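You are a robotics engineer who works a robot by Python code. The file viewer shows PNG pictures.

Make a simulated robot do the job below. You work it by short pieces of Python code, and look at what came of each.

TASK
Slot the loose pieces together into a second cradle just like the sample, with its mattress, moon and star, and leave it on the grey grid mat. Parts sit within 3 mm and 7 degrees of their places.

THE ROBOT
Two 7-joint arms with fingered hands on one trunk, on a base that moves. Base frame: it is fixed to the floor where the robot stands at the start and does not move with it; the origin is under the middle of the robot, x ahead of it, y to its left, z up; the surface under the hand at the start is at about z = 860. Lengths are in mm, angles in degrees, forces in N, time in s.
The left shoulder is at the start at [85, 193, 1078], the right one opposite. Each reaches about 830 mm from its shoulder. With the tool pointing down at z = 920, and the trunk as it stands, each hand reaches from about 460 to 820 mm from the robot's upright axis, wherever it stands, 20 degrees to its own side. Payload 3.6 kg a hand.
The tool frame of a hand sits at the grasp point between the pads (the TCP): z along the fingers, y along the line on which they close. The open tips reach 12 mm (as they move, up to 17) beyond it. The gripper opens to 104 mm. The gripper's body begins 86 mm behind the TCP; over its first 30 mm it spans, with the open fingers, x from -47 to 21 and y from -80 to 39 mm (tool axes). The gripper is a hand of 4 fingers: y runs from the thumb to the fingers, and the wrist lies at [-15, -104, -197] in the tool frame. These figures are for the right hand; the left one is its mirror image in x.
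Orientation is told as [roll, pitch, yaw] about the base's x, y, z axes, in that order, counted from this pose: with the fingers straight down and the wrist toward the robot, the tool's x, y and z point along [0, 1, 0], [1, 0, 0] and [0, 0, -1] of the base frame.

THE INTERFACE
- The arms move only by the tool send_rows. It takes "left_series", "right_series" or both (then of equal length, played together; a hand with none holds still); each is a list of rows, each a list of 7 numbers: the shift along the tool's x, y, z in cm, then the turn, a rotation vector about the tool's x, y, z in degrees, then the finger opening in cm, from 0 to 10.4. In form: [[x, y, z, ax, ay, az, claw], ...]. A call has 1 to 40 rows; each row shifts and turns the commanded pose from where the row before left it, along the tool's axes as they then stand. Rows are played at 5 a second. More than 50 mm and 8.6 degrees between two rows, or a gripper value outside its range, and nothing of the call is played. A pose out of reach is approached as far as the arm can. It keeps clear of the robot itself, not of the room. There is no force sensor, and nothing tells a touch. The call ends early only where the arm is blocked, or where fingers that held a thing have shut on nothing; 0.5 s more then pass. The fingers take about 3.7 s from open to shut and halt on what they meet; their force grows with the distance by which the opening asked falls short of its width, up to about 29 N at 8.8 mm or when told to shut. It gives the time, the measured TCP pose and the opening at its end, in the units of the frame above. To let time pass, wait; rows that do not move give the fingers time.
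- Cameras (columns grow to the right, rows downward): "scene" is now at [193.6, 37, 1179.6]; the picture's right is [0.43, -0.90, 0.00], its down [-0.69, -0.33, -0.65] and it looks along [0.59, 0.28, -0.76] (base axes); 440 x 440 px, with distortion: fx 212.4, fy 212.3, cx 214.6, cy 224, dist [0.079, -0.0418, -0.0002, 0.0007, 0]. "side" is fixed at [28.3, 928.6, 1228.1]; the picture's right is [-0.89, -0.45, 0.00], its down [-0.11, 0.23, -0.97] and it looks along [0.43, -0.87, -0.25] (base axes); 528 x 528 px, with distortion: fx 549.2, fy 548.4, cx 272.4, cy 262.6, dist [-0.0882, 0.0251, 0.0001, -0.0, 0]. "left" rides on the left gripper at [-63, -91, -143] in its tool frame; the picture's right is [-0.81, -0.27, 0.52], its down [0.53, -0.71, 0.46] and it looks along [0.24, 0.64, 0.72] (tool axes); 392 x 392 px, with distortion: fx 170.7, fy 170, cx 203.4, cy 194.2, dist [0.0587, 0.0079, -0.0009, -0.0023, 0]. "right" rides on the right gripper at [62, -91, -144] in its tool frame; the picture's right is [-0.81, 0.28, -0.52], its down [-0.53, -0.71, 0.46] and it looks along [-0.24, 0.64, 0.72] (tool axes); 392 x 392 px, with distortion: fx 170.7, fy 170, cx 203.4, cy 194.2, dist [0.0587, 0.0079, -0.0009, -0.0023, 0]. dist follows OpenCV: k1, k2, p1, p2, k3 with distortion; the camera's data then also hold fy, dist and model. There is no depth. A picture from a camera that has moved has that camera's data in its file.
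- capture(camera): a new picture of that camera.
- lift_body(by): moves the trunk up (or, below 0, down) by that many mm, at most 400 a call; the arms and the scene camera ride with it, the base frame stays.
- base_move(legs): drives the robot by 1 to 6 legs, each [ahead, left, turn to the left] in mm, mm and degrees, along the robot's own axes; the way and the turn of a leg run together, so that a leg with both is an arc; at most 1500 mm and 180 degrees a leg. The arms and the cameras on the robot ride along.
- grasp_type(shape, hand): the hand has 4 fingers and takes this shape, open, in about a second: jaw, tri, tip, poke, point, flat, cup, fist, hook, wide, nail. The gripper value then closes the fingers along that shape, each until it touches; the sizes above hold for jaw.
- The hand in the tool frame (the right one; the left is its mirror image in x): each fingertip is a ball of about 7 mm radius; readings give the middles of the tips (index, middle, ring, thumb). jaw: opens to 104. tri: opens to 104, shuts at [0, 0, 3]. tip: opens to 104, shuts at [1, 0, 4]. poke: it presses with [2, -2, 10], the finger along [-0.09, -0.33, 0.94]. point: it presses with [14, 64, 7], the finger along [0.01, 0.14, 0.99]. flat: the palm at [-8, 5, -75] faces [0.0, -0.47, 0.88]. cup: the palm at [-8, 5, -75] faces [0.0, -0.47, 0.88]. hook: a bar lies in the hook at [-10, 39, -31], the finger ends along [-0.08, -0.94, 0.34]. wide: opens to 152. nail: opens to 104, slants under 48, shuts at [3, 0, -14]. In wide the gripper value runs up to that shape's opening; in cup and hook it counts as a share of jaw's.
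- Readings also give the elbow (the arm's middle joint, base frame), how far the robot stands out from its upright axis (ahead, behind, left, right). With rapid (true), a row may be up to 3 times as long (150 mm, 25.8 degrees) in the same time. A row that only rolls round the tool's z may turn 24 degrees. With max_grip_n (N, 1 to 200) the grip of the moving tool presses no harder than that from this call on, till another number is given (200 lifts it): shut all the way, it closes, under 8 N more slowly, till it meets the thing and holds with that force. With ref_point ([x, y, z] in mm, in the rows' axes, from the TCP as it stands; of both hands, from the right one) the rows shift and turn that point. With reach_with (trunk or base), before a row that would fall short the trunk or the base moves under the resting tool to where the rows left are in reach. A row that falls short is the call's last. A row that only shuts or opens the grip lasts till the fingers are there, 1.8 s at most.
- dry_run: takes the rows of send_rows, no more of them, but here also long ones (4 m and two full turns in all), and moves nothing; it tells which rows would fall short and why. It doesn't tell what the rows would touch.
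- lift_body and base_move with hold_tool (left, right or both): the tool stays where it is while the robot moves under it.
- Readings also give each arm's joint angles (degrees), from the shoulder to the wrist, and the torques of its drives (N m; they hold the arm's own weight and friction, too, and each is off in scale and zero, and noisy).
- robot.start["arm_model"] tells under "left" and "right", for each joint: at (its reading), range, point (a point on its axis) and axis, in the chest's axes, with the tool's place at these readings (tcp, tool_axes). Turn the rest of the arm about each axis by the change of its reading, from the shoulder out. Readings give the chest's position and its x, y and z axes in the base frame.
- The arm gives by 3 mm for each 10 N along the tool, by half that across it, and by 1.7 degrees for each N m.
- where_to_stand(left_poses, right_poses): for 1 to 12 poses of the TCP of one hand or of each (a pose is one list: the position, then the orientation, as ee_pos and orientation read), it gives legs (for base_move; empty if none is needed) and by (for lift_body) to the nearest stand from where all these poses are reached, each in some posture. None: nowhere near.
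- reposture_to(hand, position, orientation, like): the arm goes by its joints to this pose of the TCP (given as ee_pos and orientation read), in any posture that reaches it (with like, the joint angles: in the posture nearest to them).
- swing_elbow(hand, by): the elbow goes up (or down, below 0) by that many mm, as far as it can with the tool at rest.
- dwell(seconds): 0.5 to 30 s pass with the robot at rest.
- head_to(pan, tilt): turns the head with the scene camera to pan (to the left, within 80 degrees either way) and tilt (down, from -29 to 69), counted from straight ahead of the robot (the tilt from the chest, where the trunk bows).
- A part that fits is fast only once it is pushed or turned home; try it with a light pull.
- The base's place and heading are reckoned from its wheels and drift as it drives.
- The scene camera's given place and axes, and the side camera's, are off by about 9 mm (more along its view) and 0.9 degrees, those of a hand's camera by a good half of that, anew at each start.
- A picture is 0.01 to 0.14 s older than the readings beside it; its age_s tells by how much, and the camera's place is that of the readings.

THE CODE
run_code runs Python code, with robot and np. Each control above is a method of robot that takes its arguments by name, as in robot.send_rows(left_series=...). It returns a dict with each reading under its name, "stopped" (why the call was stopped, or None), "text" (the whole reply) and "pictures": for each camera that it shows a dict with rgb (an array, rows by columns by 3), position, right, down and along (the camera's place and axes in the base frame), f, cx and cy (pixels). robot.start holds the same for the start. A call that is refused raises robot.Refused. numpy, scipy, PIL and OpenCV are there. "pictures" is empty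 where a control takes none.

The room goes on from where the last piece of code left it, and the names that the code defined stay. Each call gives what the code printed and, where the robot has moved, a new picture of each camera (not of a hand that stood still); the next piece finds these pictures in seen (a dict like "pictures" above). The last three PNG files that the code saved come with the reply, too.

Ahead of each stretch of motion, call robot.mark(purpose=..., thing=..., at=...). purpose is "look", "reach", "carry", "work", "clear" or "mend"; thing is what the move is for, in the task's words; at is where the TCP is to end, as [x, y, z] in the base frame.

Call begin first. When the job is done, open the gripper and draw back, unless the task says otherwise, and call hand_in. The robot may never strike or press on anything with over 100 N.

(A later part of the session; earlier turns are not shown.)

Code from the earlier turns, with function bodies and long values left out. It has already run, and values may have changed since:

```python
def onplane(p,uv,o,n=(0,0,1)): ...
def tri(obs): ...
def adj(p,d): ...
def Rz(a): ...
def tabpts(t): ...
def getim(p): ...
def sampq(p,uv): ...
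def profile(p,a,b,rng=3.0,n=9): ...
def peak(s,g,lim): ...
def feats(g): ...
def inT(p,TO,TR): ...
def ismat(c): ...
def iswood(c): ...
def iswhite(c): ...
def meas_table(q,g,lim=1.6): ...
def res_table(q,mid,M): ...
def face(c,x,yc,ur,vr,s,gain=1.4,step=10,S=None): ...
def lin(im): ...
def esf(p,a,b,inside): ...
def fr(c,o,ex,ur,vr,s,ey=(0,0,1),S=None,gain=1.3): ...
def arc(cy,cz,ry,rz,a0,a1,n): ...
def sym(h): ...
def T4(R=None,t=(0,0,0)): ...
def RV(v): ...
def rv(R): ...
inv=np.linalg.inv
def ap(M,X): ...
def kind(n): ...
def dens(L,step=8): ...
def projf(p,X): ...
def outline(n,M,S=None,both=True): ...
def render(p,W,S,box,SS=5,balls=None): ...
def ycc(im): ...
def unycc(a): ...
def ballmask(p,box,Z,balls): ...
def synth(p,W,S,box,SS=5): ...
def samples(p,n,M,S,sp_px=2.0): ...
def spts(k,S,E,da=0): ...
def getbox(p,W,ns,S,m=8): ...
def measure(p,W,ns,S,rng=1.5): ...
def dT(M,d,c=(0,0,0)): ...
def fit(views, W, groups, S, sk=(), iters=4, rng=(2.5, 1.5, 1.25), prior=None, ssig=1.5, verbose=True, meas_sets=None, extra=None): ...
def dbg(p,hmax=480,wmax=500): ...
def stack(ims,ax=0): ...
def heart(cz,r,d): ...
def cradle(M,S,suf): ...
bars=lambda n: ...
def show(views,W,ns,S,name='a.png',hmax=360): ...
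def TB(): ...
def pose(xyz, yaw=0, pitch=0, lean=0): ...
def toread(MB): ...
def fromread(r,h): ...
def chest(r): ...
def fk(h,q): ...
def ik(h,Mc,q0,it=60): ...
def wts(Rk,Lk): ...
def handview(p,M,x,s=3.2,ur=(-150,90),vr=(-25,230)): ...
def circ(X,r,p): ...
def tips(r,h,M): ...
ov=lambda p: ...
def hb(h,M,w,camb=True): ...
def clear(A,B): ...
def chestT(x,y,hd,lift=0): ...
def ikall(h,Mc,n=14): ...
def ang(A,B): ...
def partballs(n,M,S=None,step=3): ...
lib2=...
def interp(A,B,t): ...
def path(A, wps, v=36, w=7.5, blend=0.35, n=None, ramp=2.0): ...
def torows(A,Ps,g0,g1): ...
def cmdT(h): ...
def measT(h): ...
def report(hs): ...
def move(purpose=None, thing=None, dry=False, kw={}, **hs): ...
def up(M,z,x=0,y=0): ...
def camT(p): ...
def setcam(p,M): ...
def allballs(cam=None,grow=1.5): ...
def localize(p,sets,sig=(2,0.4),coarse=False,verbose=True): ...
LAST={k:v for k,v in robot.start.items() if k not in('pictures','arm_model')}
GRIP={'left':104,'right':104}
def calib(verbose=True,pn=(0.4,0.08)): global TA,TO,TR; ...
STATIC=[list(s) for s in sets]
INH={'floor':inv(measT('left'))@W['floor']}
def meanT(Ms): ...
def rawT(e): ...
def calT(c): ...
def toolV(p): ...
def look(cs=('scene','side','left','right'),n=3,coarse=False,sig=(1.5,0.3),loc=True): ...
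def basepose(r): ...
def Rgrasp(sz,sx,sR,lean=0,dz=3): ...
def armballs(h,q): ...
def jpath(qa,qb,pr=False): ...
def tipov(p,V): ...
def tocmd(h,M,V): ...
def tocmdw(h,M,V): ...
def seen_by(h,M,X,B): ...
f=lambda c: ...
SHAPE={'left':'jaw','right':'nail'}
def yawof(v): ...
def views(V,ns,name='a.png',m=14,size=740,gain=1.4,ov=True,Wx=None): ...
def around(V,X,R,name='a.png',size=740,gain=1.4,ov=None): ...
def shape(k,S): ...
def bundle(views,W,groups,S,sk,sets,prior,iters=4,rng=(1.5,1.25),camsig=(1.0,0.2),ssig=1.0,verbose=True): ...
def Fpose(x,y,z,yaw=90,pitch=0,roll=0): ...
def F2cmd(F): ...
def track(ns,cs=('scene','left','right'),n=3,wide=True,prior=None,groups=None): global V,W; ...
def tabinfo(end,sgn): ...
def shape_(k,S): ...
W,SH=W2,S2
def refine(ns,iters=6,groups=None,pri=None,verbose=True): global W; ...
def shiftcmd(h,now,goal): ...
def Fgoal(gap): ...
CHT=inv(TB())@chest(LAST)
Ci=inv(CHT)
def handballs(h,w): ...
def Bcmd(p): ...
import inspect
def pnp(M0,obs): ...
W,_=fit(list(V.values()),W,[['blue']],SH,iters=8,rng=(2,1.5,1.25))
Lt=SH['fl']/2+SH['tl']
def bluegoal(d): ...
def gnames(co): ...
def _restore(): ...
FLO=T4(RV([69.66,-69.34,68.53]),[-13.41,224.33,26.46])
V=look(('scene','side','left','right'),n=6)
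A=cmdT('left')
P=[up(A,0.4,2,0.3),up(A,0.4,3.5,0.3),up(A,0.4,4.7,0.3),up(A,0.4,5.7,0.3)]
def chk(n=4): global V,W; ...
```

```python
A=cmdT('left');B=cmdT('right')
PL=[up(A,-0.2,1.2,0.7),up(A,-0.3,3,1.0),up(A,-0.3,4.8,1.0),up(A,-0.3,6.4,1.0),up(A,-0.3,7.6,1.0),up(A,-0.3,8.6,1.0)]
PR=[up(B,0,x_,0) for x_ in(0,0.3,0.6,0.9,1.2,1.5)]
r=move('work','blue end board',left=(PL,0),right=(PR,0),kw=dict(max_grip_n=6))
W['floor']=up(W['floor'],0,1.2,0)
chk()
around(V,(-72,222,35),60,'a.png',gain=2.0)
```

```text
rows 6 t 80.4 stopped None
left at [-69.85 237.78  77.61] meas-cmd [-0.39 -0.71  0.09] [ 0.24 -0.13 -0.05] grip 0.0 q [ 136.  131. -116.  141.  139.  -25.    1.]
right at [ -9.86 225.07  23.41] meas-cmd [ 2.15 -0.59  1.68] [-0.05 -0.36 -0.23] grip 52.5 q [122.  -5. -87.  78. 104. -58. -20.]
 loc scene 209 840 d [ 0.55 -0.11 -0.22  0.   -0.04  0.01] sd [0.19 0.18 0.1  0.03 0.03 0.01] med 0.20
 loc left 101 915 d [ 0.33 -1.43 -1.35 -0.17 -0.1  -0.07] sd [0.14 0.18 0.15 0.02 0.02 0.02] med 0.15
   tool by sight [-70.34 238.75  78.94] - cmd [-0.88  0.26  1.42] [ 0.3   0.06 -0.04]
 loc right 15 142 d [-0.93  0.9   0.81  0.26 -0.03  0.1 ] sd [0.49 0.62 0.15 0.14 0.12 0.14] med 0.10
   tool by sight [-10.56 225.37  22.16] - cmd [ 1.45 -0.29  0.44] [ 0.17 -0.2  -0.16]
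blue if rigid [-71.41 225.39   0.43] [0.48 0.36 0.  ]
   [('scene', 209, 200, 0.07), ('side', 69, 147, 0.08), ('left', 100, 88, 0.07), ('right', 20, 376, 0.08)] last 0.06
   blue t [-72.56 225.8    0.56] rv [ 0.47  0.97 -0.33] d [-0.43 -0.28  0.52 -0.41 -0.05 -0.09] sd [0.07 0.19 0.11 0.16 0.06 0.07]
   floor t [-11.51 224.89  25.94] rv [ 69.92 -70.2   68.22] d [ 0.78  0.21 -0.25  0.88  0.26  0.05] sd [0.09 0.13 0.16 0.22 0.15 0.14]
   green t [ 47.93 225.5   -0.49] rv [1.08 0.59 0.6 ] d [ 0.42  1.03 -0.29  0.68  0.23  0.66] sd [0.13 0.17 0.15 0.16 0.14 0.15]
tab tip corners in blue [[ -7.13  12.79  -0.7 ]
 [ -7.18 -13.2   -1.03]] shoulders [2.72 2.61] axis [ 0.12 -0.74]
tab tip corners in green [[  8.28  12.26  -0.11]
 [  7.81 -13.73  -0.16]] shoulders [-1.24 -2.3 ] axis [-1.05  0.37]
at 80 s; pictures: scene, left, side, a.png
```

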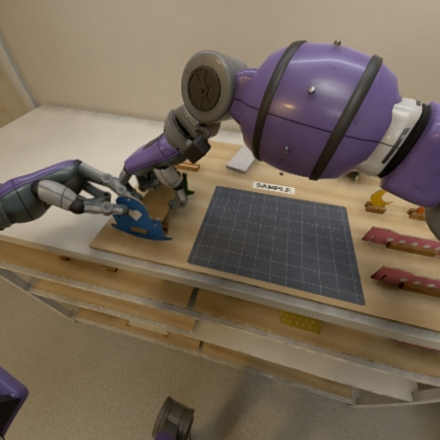

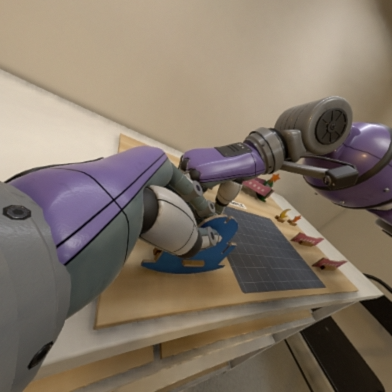

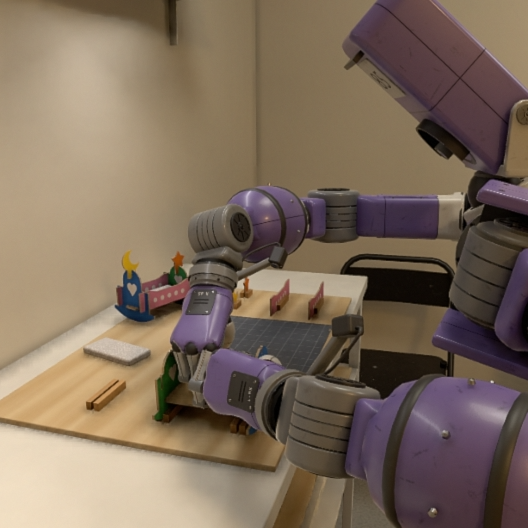

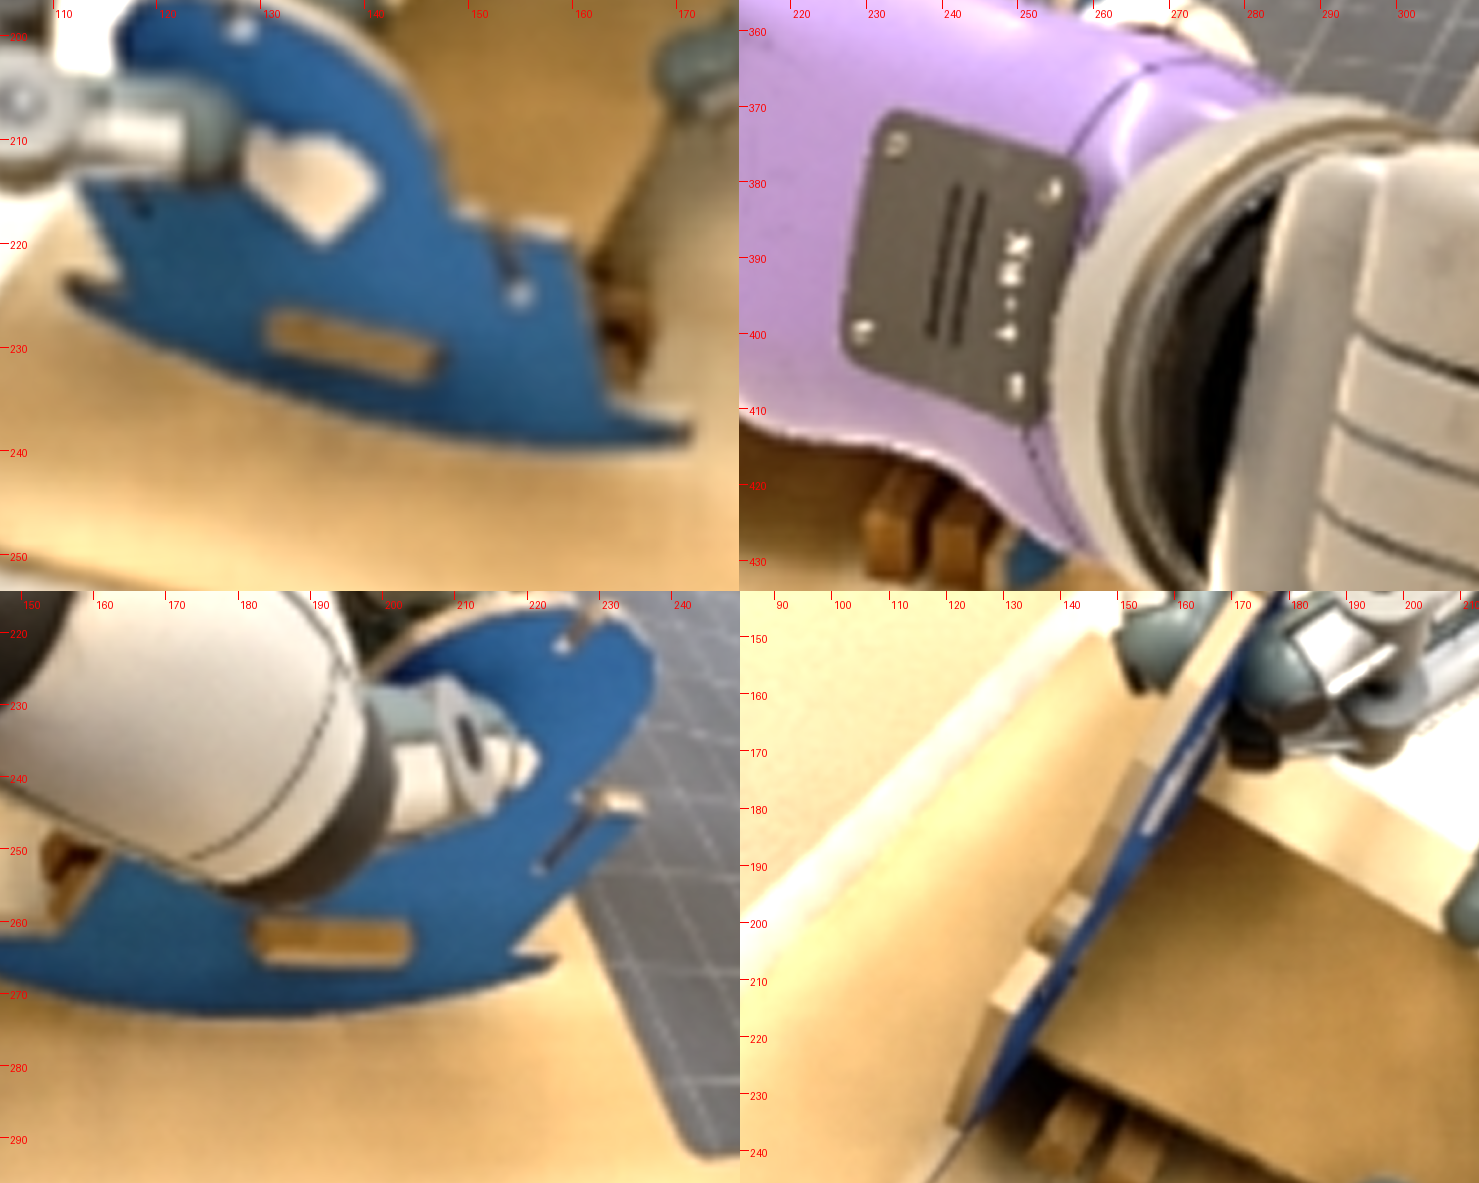

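```python
INH['blue']=inv(toolV(V['left']))@W['blue']
print('tips',LAST['right_fingertips'],tips(LAST,'right',toolV(V['right'])))
print('L tips',LAST['left_fingertips'],tips(LAST,'left',toolV(V['left'])))
print(W['matt'],{k:round(SH[k],2) for k in SH})
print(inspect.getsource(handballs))
print(lib2)
```

```text
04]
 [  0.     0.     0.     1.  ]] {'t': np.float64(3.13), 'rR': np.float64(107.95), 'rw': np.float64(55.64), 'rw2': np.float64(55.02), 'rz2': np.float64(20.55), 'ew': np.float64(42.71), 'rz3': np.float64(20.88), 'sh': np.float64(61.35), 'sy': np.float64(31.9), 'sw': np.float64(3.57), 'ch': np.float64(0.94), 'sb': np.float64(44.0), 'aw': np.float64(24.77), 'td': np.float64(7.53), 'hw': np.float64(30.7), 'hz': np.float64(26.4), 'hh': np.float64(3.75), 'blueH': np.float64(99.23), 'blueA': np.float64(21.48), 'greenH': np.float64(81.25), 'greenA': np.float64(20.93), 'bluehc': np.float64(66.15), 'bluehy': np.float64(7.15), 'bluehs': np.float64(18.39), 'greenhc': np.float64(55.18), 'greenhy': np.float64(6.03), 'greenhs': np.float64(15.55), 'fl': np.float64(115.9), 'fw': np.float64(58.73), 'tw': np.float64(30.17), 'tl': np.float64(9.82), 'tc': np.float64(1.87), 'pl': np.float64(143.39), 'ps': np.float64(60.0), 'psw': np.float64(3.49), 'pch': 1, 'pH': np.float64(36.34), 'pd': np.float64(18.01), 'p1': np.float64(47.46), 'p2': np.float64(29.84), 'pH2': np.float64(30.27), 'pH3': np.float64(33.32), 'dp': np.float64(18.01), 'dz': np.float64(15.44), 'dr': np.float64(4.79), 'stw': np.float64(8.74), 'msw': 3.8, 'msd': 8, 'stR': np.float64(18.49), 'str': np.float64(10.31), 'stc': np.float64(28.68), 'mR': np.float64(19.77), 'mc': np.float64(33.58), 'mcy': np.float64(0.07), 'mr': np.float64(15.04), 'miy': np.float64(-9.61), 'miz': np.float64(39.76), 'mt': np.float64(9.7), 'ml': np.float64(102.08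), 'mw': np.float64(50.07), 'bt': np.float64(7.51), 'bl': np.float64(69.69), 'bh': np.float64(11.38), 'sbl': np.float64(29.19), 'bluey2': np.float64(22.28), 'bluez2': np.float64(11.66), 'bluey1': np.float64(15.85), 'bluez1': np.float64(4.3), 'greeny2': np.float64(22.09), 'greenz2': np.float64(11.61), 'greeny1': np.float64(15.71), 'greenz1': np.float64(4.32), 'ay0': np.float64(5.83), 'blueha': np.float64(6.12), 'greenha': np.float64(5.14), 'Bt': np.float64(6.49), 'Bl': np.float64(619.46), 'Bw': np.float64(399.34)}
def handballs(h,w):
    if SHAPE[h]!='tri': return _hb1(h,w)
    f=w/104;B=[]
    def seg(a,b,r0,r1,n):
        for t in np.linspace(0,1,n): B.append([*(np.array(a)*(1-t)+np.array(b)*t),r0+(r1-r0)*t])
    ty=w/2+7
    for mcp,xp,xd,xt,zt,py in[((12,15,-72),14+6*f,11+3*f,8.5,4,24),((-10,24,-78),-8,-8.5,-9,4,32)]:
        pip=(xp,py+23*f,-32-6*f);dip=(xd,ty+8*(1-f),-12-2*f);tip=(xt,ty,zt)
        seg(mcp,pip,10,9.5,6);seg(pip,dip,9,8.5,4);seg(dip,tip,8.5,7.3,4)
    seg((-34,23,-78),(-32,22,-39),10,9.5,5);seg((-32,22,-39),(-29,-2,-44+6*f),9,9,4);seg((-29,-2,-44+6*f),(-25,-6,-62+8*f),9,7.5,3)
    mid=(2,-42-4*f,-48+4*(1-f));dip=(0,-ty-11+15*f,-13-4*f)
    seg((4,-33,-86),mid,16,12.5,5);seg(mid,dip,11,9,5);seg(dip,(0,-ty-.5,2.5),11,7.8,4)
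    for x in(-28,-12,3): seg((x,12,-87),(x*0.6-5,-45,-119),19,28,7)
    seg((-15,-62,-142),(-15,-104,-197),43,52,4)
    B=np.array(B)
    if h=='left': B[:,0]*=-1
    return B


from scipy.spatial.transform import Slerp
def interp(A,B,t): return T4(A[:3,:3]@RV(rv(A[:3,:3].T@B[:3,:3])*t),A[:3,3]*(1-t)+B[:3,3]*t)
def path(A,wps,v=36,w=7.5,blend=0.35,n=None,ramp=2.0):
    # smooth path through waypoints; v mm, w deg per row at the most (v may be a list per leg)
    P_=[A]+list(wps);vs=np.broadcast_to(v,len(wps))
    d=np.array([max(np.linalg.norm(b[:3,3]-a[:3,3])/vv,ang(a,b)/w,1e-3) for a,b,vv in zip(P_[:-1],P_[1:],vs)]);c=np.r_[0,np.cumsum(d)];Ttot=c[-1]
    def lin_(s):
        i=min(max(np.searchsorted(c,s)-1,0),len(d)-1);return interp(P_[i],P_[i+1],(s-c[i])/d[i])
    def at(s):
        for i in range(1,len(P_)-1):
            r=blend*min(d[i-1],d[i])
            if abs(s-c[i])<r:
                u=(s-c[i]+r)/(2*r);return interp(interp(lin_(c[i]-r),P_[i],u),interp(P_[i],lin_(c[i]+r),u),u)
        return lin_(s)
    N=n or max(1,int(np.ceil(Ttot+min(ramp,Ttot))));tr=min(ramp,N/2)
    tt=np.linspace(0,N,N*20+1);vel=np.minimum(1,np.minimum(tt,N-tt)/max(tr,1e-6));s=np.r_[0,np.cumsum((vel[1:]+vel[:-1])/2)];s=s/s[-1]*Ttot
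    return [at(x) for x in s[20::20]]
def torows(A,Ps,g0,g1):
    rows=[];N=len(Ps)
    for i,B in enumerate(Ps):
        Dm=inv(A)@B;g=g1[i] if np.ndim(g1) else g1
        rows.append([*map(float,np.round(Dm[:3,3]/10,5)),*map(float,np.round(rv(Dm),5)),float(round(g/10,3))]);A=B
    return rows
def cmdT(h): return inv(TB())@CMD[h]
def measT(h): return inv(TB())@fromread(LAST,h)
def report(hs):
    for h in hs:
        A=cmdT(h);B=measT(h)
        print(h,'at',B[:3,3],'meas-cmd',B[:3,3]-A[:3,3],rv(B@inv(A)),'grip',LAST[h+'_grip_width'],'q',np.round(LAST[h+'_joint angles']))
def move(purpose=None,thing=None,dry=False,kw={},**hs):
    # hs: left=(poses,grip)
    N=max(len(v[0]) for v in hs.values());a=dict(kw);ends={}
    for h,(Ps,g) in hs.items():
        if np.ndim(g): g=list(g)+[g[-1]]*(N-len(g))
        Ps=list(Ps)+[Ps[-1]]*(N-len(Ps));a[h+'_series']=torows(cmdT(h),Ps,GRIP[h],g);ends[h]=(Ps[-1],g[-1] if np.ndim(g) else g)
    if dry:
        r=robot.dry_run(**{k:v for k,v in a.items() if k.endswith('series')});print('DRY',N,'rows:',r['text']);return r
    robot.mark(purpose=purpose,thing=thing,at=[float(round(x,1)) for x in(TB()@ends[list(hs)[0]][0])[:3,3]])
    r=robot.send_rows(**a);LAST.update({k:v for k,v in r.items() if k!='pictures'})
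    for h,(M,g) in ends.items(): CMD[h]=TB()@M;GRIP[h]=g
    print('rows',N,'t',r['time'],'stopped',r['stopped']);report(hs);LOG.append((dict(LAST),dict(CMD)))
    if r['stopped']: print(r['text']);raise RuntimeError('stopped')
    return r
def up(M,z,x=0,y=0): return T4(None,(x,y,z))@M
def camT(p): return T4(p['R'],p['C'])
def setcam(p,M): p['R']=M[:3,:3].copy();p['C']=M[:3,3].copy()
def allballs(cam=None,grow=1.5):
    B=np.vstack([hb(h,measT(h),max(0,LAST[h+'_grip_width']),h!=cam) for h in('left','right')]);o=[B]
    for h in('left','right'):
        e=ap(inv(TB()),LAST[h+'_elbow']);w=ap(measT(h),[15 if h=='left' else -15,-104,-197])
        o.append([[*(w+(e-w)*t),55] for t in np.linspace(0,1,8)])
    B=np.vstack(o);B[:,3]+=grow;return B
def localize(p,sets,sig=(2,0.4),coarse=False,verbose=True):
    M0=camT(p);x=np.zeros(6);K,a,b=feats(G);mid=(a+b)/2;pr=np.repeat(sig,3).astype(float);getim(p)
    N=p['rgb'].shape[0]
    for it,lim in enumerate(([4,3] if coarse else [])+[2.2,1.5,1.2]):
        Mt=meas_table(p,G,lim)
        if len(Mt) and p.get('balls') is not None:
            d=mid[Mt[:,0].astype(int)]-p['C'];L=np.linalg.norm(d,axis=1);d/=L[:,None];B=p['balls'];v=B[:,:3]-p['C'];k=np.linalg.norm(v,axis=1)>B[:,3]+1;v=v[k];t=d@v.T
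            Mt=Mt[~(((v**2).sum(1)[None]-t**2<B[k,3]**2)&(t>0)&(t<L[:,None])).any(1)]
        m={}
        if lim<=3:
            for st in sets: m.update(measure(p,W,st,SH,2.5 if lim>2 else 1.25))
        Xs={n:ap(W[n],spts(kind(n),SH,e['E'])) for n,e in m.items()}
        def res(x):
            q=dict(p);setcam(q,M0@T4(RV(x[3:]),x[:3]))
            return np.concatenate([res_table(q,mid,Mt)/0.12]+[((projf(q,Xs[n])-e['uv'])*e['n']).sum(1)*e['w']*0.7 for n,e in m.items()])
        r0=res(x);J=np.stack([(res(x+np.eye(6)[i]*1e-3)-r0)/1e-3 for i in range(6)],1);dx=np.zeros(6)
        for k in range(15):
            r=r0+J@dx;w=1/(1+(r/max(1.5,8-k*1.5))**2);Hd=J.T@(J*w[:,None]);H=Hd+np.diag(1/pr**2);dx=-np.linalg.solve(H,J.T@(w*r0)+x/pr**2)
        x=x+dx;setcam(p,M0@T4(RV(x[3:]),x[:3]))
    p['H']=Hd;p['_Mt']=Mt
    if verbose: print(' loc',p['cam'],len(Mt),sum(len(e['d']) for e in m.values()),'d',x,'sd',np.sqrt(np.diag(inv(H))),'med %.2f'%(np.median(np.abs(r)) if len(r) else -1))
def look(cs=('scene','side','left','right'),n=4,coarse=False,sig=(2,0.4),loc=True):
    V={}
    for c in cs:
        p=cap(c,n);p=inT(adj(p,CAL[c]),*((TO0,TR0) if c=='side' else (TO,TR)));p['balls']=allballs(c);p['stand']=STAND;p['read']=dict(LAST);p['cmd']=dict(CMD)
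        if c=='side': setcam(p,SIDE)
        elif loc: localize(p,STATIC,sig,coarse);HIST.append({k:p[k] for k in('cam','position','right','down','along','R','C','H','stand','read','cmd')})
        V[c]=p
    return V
at 80 s; pictures: none, as the robot has not moved
```

```python
print('tips',LAST['right_fingertips'],'\n',tips(LAST,'right',toolV(V['right'])))
print('L tips',LAST['left_fingertips'],'\n',tips(LAST,'left',toolV(V['left'])))
print(W['matt'])
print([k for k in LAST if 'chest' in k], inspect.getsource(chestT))
CHT=chestT(LAST) if 'r' in inspect.signature(chestT).parameters else CHT
print(CHT)
qR=np.array(LAST['right_joint angles'],float)
ax_=W['matt'][:3,1]*np.sign(W['matt'][0,1]);myaw=np.degrees(np.arctan2(ax_[1],ax_[0]));print(myaw)
for s_ in(-15,-8,0,8):
    for ln in(0,4,8,12):
        M=pose(W['matt'][:3,3]*[1,1,0]+ax_*s_+[0,0,16],myaw+90,0,ln)
        q,err,mg=ik('right',Ci@M,qR)
        print(s_,ln,np.round(q),round(err,2),round(mg,1),round(np.linalg.norm(ap(M,[-15,-104,-197])-[-406,-152,210])))
LB=hb('left',toolV(V['left']),3)
for s_ in(-15,-8,0,8):
    print(s_,[(ln,round(clear(LB,hb('right',pose((-12+s_,225,44),90,0,ln),58)),1),round(clear(partballs('green',W['green']),hb('right',pose((-12+s_,225,44),90,0,ln),58)),1)) for ln in(-8,-4,0,4,8)])
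```

```text
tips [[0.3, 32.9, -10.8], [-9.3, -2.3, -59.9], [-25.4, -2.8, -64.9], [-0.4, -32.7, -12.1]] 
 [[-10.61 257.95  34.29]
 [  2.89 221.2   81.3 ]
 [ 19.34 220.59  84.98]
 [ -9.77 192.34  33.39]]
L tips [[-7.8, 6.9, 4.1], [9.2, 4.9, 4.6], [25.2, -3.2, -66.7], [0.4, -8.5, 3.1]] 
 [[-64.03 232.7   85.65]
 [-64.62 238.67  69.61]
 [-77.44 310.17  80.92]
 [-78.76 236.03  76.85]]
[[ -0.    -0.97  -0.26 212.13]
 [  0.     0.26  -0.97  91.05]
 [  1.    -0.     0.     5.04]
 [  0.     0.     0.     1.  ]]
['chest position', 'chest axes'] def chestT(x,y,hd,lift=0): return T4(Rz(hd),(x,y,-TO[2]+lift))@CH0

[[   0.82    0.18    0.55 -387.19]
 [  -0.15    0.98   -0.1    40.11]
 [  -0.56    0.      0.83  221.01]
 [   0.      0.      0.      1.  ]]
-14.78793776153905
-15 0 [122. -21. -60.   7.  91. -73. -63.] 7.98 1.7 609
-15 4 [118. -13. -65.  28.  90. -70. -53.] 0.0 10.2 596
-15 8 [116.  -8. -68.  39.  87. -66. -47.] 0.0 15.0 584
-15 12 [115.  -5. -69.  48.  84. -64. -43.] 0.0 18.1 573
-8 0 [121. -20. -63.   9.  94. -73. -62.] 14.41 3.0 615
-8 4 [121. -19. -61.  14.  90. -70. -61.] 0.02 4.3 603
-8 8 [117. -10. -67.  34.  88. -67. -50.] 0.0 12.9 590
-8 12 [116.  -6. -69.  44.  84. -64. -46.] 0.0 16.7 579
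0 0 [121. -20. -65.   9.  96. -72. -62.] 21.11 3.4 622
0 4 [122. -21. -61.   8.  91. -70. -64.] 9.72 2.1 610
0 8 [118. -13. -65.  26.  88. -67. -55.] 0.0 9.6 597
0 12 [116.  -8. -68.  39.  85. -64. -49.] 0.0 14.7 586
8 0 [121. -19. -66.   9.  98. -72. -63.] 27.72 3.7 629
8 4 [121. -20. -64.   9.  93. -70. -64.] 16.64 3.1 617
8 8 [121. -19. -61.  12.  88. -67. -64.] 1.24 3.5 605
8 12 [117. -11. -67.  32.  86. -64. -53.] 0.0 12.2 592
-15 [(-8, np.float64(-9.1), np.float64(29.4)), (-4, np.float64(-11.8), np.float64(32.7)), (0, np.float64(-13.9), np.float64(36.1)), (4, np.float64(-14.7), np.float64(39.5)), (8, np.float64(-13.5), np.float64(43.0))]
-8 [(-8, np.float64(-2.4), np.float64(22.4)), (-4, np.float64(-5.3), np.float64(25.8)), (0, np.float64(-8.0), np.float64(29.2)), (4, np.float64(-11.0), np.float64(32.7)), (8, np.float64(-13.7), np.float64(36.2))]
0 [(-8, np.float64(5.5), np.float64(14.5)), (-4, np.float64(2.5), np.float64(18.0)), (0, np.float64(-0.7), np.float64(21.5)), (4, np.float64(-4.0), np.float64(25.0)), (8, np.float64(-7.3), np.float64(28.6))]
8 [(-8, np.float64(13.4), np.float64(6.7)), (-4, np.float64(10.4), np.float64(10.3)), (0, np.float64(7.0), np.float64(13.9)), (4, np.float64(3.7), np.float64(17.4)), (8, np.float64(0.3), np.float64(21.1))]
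at 80 s; pictures: none, as the robot has not moved
```

```python
MG=pose(W['matt'][:3,3]*[1,1,0]+ax_*10+[0,0,16],myaw+90,0,14)
B=cmdT('right')
P0=[B,up(B,2),up(B,5),up(B,10,1)]
P1=path(P0[-1],[pose((-2,218,46),90,0,0),pose((5,135,85),87,0,2),pose((140,95,85),79,0,10),up(MG,36,-6,1.5)],v=[14,34,44,36],w=7.5)
PR=P0+P1;gs=[55.5,59,63,66]+[66]*len(P1)
def pcheck(h,Ps,gs,ns,extra=None):
    OB={n:partballs(n,W[n],step=4) for n in ns}
    if extra is not None: OB['other']=extra
    gs=np.broadcast_to(gs,len(Ps));q=np.array(LAST[h+'_joint angles'],float)
    for M,g in zip(Ps,gs):
        H=hb(h,M,g);q,err,mg=ik(h,Ci@M,q);cl={n:clear(H,OB[n]) for n in OB}
        print(np.round(M[:3,3]),np.round(q),'e%.1f m%.0f'%(err,mg),{n:round(float(c),1) for n,c in cl.items() if c<25})
pcheck('right',PR,gs,['blue','green','floor','blue_s','moon_s','matt'],LB)
r=move(dry=True,right=(PR,gs))
```

```text
[-12. 226.  22.] [113.  -7. -76.  78.  93. -67. -19.] e0.0 m16 {'green': 15.9, 'floor': -1.9, 'other': 7.1}
[-12. 226.  24.] [113.  -7. -76.  78.  93. -67. -19.] e0.0 m16 {'green': 15.9, 'floor': -0.1, 'other': 6.4}
[-12. 226.  27.] [114.  -7. -76.  78.  93. -67. -19.] e0.0 m16 {'green': 16.2, 'floor': 2.8, 'other': 5.2}
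[-11. 226.  32.] [114.  -7. -76.  78.  94. -67. -19.] e0.0 m16 {'green': 15.5, 'floor': 7.6, 'other': 4.4}
[ -9. 224.  34.] [115.  -7. -76.  78.  93. -67. -18.] e0.0 m16 {'green': 14.5, 'floor': 9.8, 'other': 5.1}
[ -5. 220.  42.] [116.  -6. -76.  79.  92. -68. -18.] e0.0 m17 {'green': 12.2, 'floor': 16.8, 'other': 7.9}
[ -0. 200.  54.] [117.  -3. -75.  83.  91. -69. -16.] e0.0 m20 {'green': 14.4, 'other': 18.8}
[  2. 171.  68.] [118.   2. -73.  88.  92. -70. -15.] e0.0 m25 {}
[ 10. 144.  80.] [119.   6. -71.  90.  92. -72. -16.] e0.0 m29 {}
[ 37. 126.  85.] [119.   7. -70.  87.  92. -72. -19.] e0.0 m30 {}
[ 76. 114.  85.] [119.   6. -70.  80.  90. -72. -23.] e0.0 m29 {}
[116. 102.  85.] [119.   4. -69.  72.  88. -72. -29.] e0.0 m27 {}
[153.  95.  79.] [119.   1. -68.  63.  87. -70. -34.] e0.0 m24 {}
[184.  92.  66.] [119.  -2. -68.  53.  85. -68. -40.] e0.0 m21 {}
[208.  91.  55.] [119.  -6. -67.  44.  85. -66. -45.] e0.0 m17 {}
[216.  90.  52.] [120.  -8. -67.  40.  85. -66. -48.] e0.0 m15 {}
DRY 16 rows: every row is in reach
right fingertips at the last pose, as now bent (base frame): [[620.0, 339.0, 933.0], [615.0, 304.0, 982.0], [629.0, 301.0, 992.0], [615.0, 273.0, 934.0]]
at 80 s; pictures: scene, side
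```

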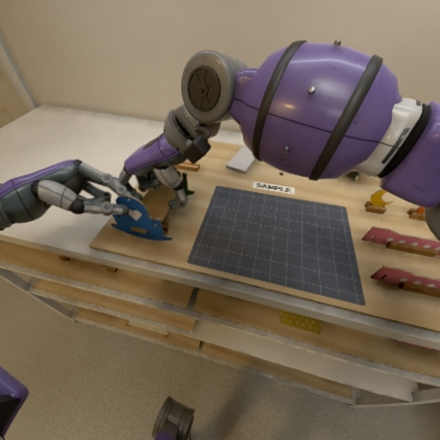

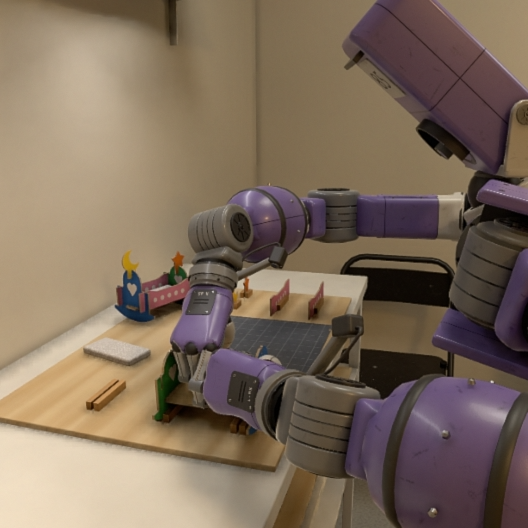

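```python
r=move('clear','floor plate',right=(P0,[55.5,59,63,66]))
print(LAST['right_fingertips'])
assert LAST['right_grip_width']>62
r=move('reach','mattress',right=(P1,66))
def setshape(h,s):
    r=robot.grasp_type(shape=s,hand=h);LAST.update({k:v for k,v in r.items() if k!='pictures'});SHAPE[h]=s;GRIP[h]=104
    print(s,'t',r['time'],r['stopped'],LAST[h+'_grip_width'],LAST[h+'_fingertips'])
chk()
views({c:V[c] for c in('right','side')},['matt'],'a.png',m=40)
```

```text
rows 4 t 81.7 stopped None
right at [ -9.4  225.9   33.81] meas-cmd [1.61 0.23 2.08] [ 0.05 -0.36 -0.23] grip 64.9 q [123.  -5. -86.  78. 105. -59. -20.]
[[0.6, 40.1, -1.0], [-8.9, -4.5, -48.6], [-25.1, -7.2, -55.9], [0.1, -40.0, -1.3]]
rows 12 t 84.6 stopped None
right at [216.76  90.23  51.81] meas-cmd [ 0.96  0.23 -0.19] [0.37 0.21 0.14] grip 65.3 q [125.  -7. -81.  39. 100. -60. -49.]
 loc scene 229 1792 d [ 0.66 -0.   -0.23  0.02 -0.06  0.01] sd [0.11 0.1  0.08 0.01 0.01 0.01] med 0.18
 loc left 129 1287 d [ 0.21 -1.24 -1.35 -0.14 -0.09 -0.06] sd [0.13 0.15 0.12 0.02 0.01 0.01] med 0.15
   tool by sight [-70.37 238.69  78.81] - cmd [-0.91  0.2   1.29] [ 0.29  0.03 -0.03]
 loc right 23 418 d [-0.1  -0.24 -0.01 -0.17 -0.02 -0.07] sd [0.15 0.15 0.1  0.03 0.03 0.02] med 0.14
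   tool by sight [216.74  89.9   51.69] - cmd [ 0.93 -0.09 -0.31] [0.2  0.18 0.07]
blue if rigid [-72.25 225.31   0.09] [ 0.44  0.91 -0.34]
   [('scene', 229, 393, 0.07), ('side', 103, 253, 0.1), ('left', 127, 114, 0.07), ('right', 23, 227, 0.11)] last 0.07
   blue t [-72.19 226.17   0.56] rv [ 0.69  0.74 -1.23] d [-0.02  0.03  0.16  0.01 -0.02 -0.14] sd [0.1  0.18 0.11 0.15 0.07 0.09]
   floor t [-10.7  225.02  25.93] rv [ 69.14 -69.85  68.93] d [ 0.81  0.12 -0.01 -0.85 -0.38  0.02] sd [0.13 0.11 0.1  0.17 0.14 0.15]
   green t [ 47.67 224.82  -0.15] rv [0.06 2.78 0.07] d [-0.26 -0.68  0.34 -1.03  2.19 -0.51] sd [0.05 0.11 0.06 0.1  0.06 0.03]
tab tip corners in blue [[ -6.77  12.52  -1.38]
 [ -6.41 -13.47  -1.22]] shoulders [2.82 3.63] axis [-0.8 -0.9]
tab tip corners in green [[  8.22  12.7    0.37]
 [  8.   -13.3    0.23]] shoulders [-1.45 -1.94] axis [-0.49  2.94]
at 85 s; pictures: scene, right, side, a.png
```

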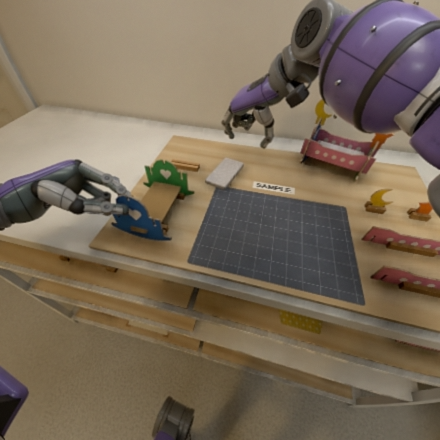

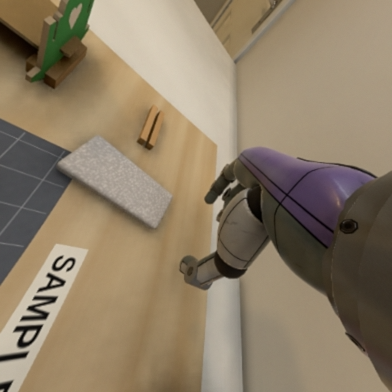

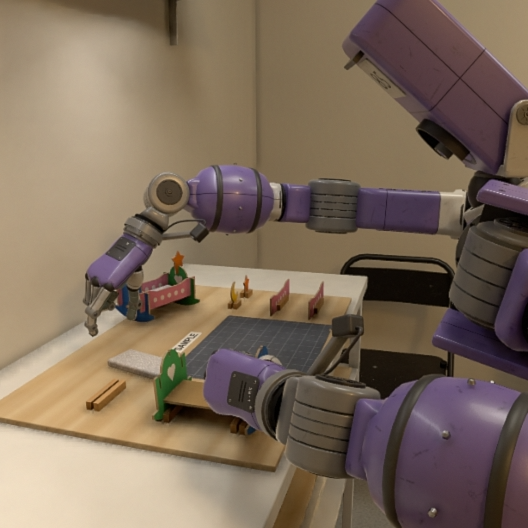

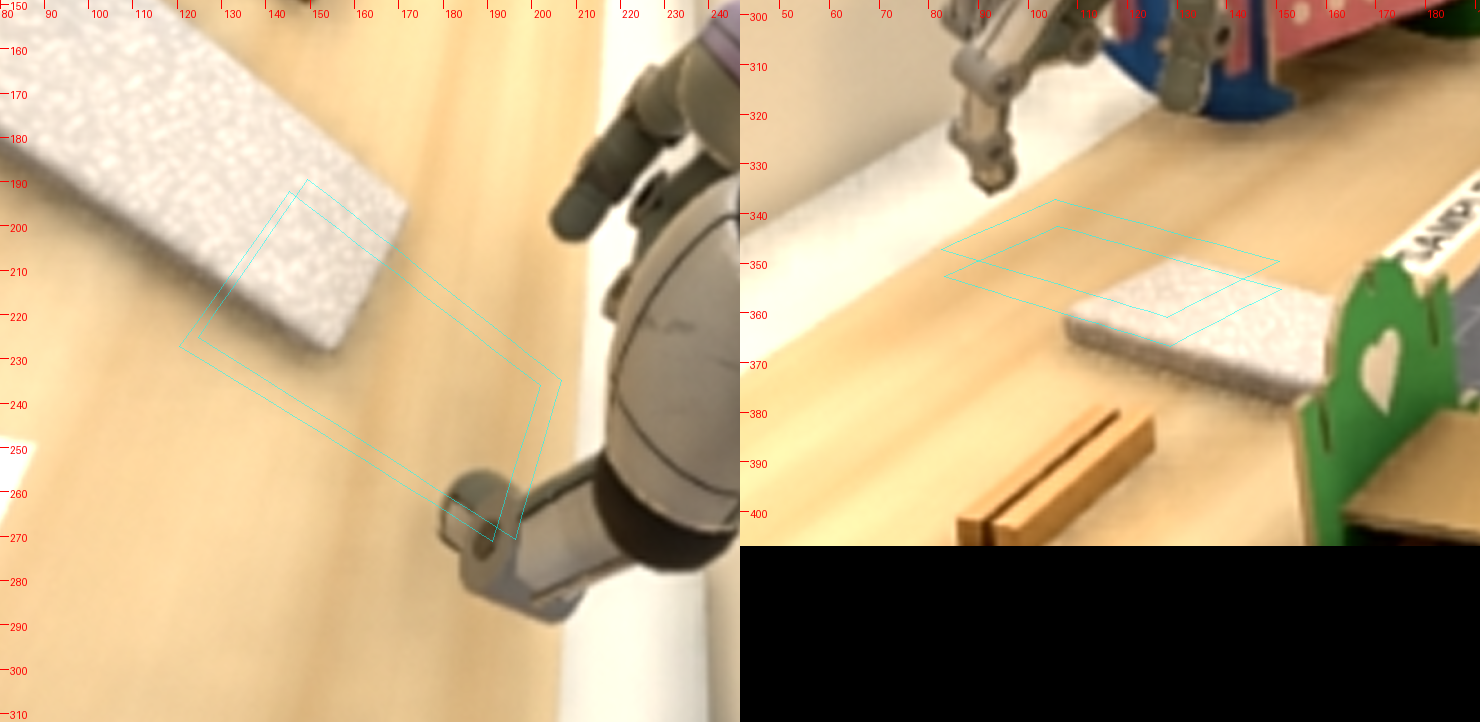

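```python
STATIC[:]=[s for s in STATIC if s!=['matt']]
V=look(('scene','side','left','right'),n=4)
c4=onplane(V['right'],np.array([[172,196],[155,227],[58,163],[98,136]],float),9.3);print(c4)
cen_=c4.mean(0);u_=(c4[0]+c4[1]-c4[2]-c4[3]);yw_=np.degrees(np.arctan2(u_[1],u_[0]));print(cen_,yw_)
W['matt']=T4(Rz(yw_-myaw)@W['matt'][:3,:3],[cen_[0],cen_[1],4.6])
W,_=fit(list(V.values()),W,[['matt']],SH,iters=8,rng=(4,3,2,1.25))
Wc=dict(W)
Wc,_=fit(list(V.values()),Wc,[['rail_near'],['rail_far'],['moon'],['star']],SH,iters=4,rng=(2,1.25))
views(V,['matt'],'a.png',m=12)
views({c:V[c] for c in('scene','side')},['rail_near','rail_far','moon','star','blue_s','green_s'],'b.png',m=12)
```

```text
loc scene 225 1777 d [ 0.7   0.08 -0.24  0.03 -0.06  0.01] sd [0.11 0.1  0.08 0.01 0.01 0.01] med 0.18
 loc left 120 1264 d [ 0.19 -1.17 -1.25 -0.14 -0.08 -0.06] sd [0.13 0.15 0.13 0.02 0.01 0.01] med 0.15
   tool by sight [-70.34 238.63  78.71] - cmd [-0.89  0.14  1.19] [ 0.29  0.03 -0.03]
 loc right 23 414 d [-0.1  -0.21 -0.04 -0.17 -0.02 -0.07] sd [0.15 0.15 0.1  0.03 0.03 0.02] med 0.14
   tool by sight [216.73  89.87  51.7 ] - cmd [ 0.93 -0.13 -0.3 ] [0.2  0.18 0.07]
[[200.46 134.82   9.3 ]
 [187.97  88.25   9.3 ]
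 [ 90.19 113.59   9.3 ]
 [103.07 159.79   9.3 ]]
[145.42 124.11   9.3 ] -14.45663106251204
  views [('scene', 77, 0.11), ('side', 80, 0.15), ('left', 13, 0.07), ('right', 187, 0.12)] last step 0.01
   matt t [144.96 124.27   5.2 ] rv [ 58.83 -76.2   58.26] d [-0.46  0.16  0.6   0.65 -0.29 -0.09] sd [0.06 0.07 0.09 0.19 0.16 0.11]
  views [('scene', 375, 0.09), ('side', 322, 0.06), ('left', 303, 0.07)] last step 0.08
   rail_near t [ -52.34 -221.85   -0.83] rv [0.68 0.16 0.21] d [-0.11  0.2  -0.33  0.36  0.25  0.16] sd [0.16 0.24 0.22 0.22 0.33 0.07]
   rail_far t [  22.45 -221.8    -0.44] rv [0.3  0.44 0.18] d [-0.21  0.15 -0.08 -0.01  0.4   0.02] sd [0.17 0.19 0.16 0.15 0.35 0.08]
   moon t [ 107.63 -185.22   -0.86] rv [-0.17  0.2   0.03] d [-0.21  0.   -0.33  0.4   0.68  0.03] sd [0.33 0.75 0.25 1.2  0.54 0.63]
   star t [ 107.55 -259.87   -0.74] rv [0.21 0.59 1.22] d [-0.08  0.12 -0.17  0.33  0.34  0.9 ] sd [0.5  0.67 0.44 1.37 0.93 0.67]
at 85 s; pictures: a.png, b.png
```

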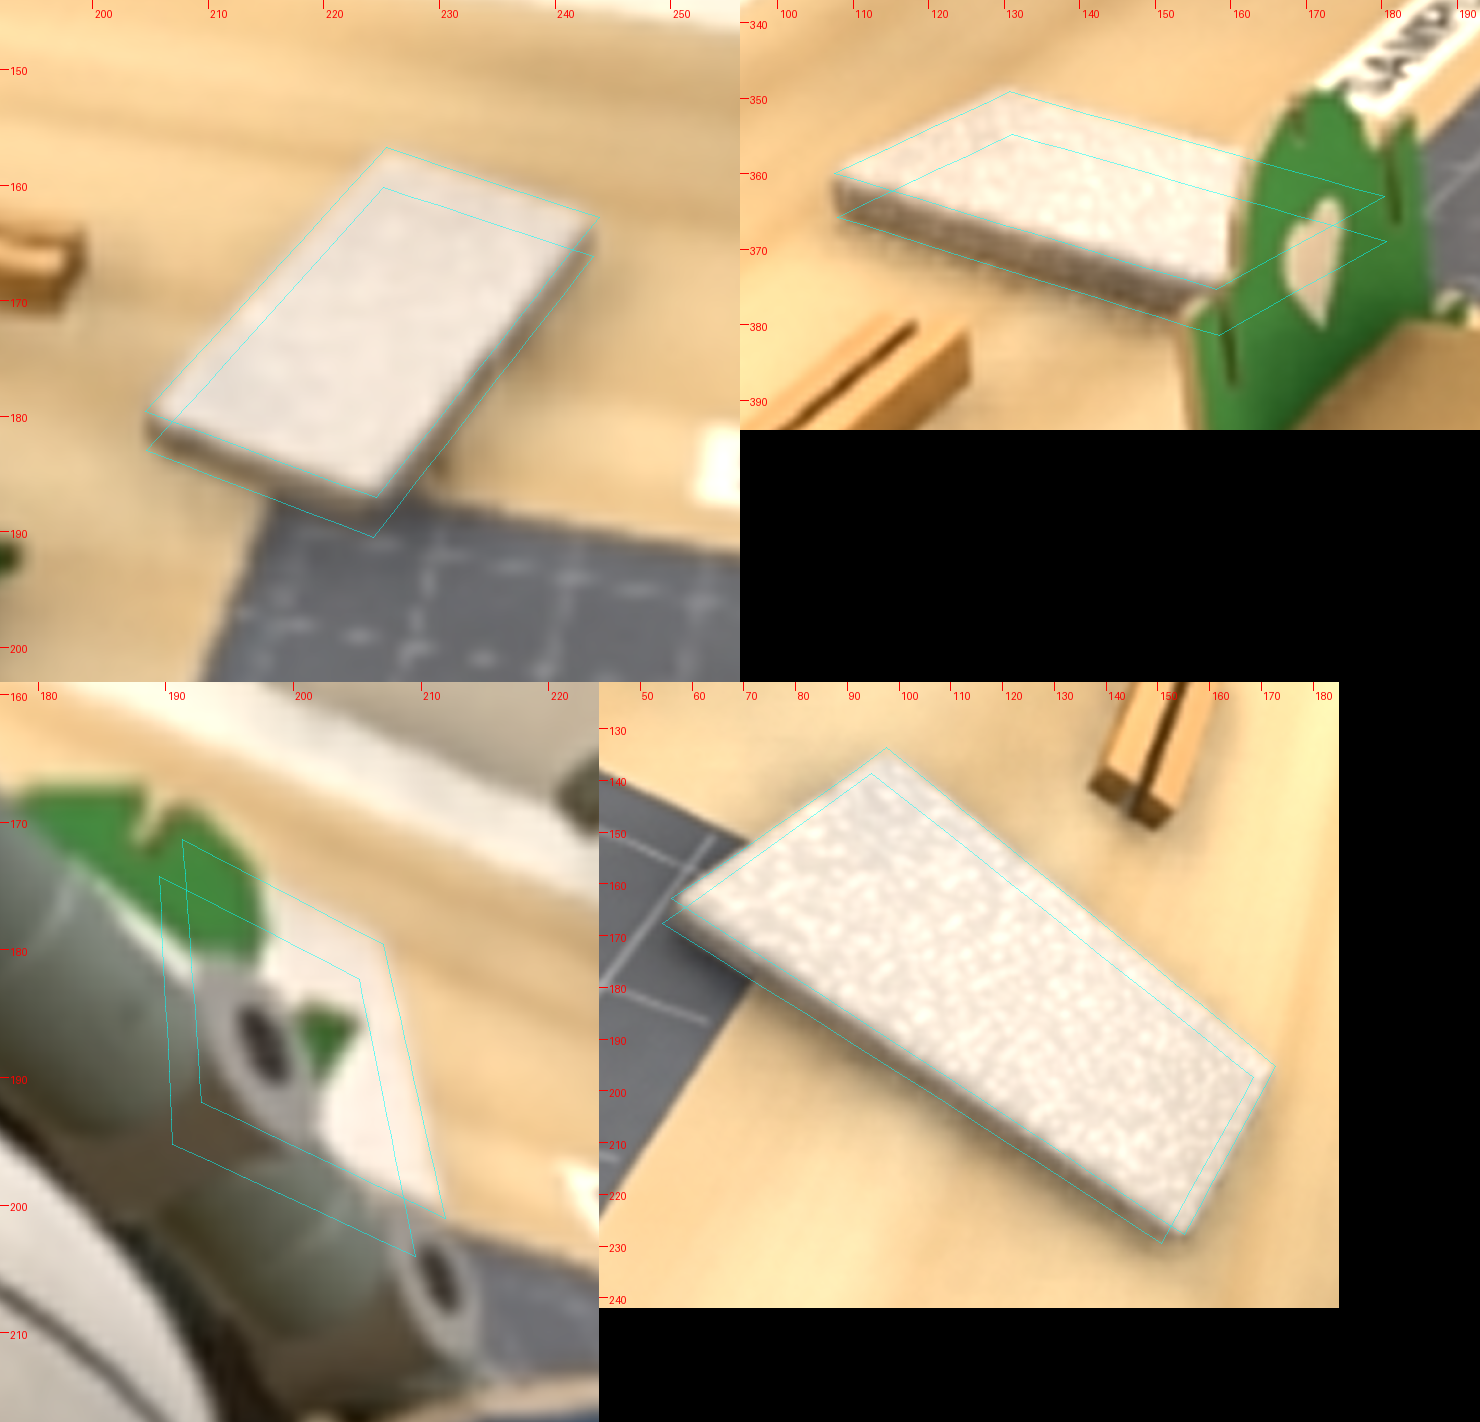

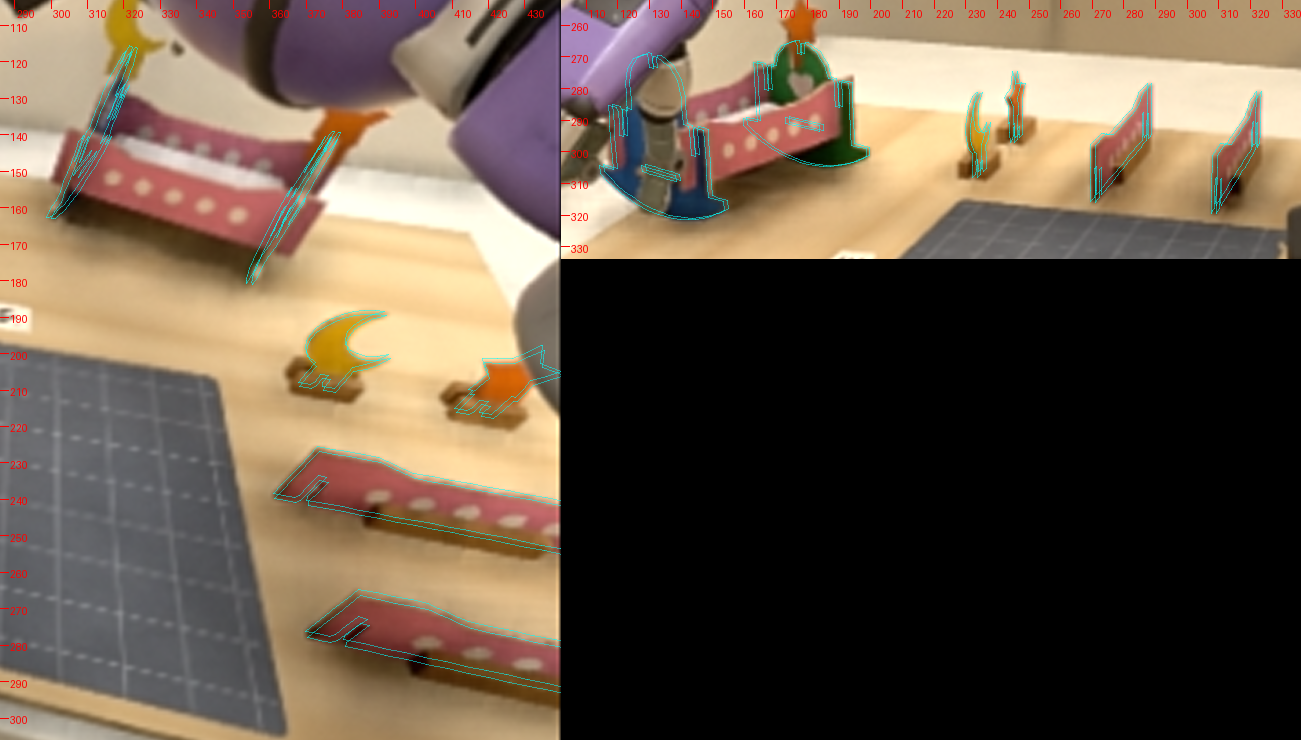

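```python
ax_=W['matt'][:3,1]*np.sign(W['matt'][0,1]);myaw=np.degrees(np.arctan2(ax_[1],ax_[0]));print(myaw)
GBl=partballs('green',W['green'])
for sh_,z_ in(('tri',45),('nail',28)):
    SHAPE['right']=sh_
    for s_ in(0,6,12,18):
        print(sh_,s_,[(ln,round(float(clear(LB,hb('right',pose((-11+s_,225,z_),90,0,ln),58))),1),round(float(clear(GBl,hb('right',pose((-11+s_,225,z_),90,0,ln),58))),1)) for ln in(-8,-4,0,4)])
SHAPE['right']='nail'
around({c:V[c] for c in('scene','side')},(-40,270,70),75,'a.png',gain=1.5)
```

```text
-14.548035786811207
tri 0 [(-8, 2.2, 15.0), (-4, 0.5, 17.9), (0, -0.9, 20.9), (4, -2.2, 24.1)]
tri 6 [(-8, 7.3, 9.3), (-4, 5.3, 12.2), (0, 3.5, 15.3), (4, 2.1, 18.5)]
tri 12 [(-8, 12.7, 3.7), (-4, 10.5, 6.8), (0, 8.5, 9.8), (4, 6.9, 13.1)]
tri 18 [(-8, 18.2, -1.9), (-4, 16.0, 1.2), (0, 13.9, 4.6), (4, 12.0, 7.9)]
nail 0 [(-8, 8.5, 15.0), (-4, 5.5, 18.5), (0, 2.5, 21.5), (4, -0.2, 24.6)]
nail 6 [(-8, 14.1, 9.1), (-4, 10.9, 12.5), (0, 7.6, 15.5), (4, 4.6, 18.6)]
nail 12 [(-8, 19.8, 3.1), (-4, 16.4, 6.5), (0, 13.0, 9.5), (4, 9.8, 12.6)]
nail 18 [(-8, 25.6, -2.7), (-4, 22.1, 0.6), (0, 18.6, 3.6), (4, 15.3, 6.6)]
at 85 s; pictures: a.png
```

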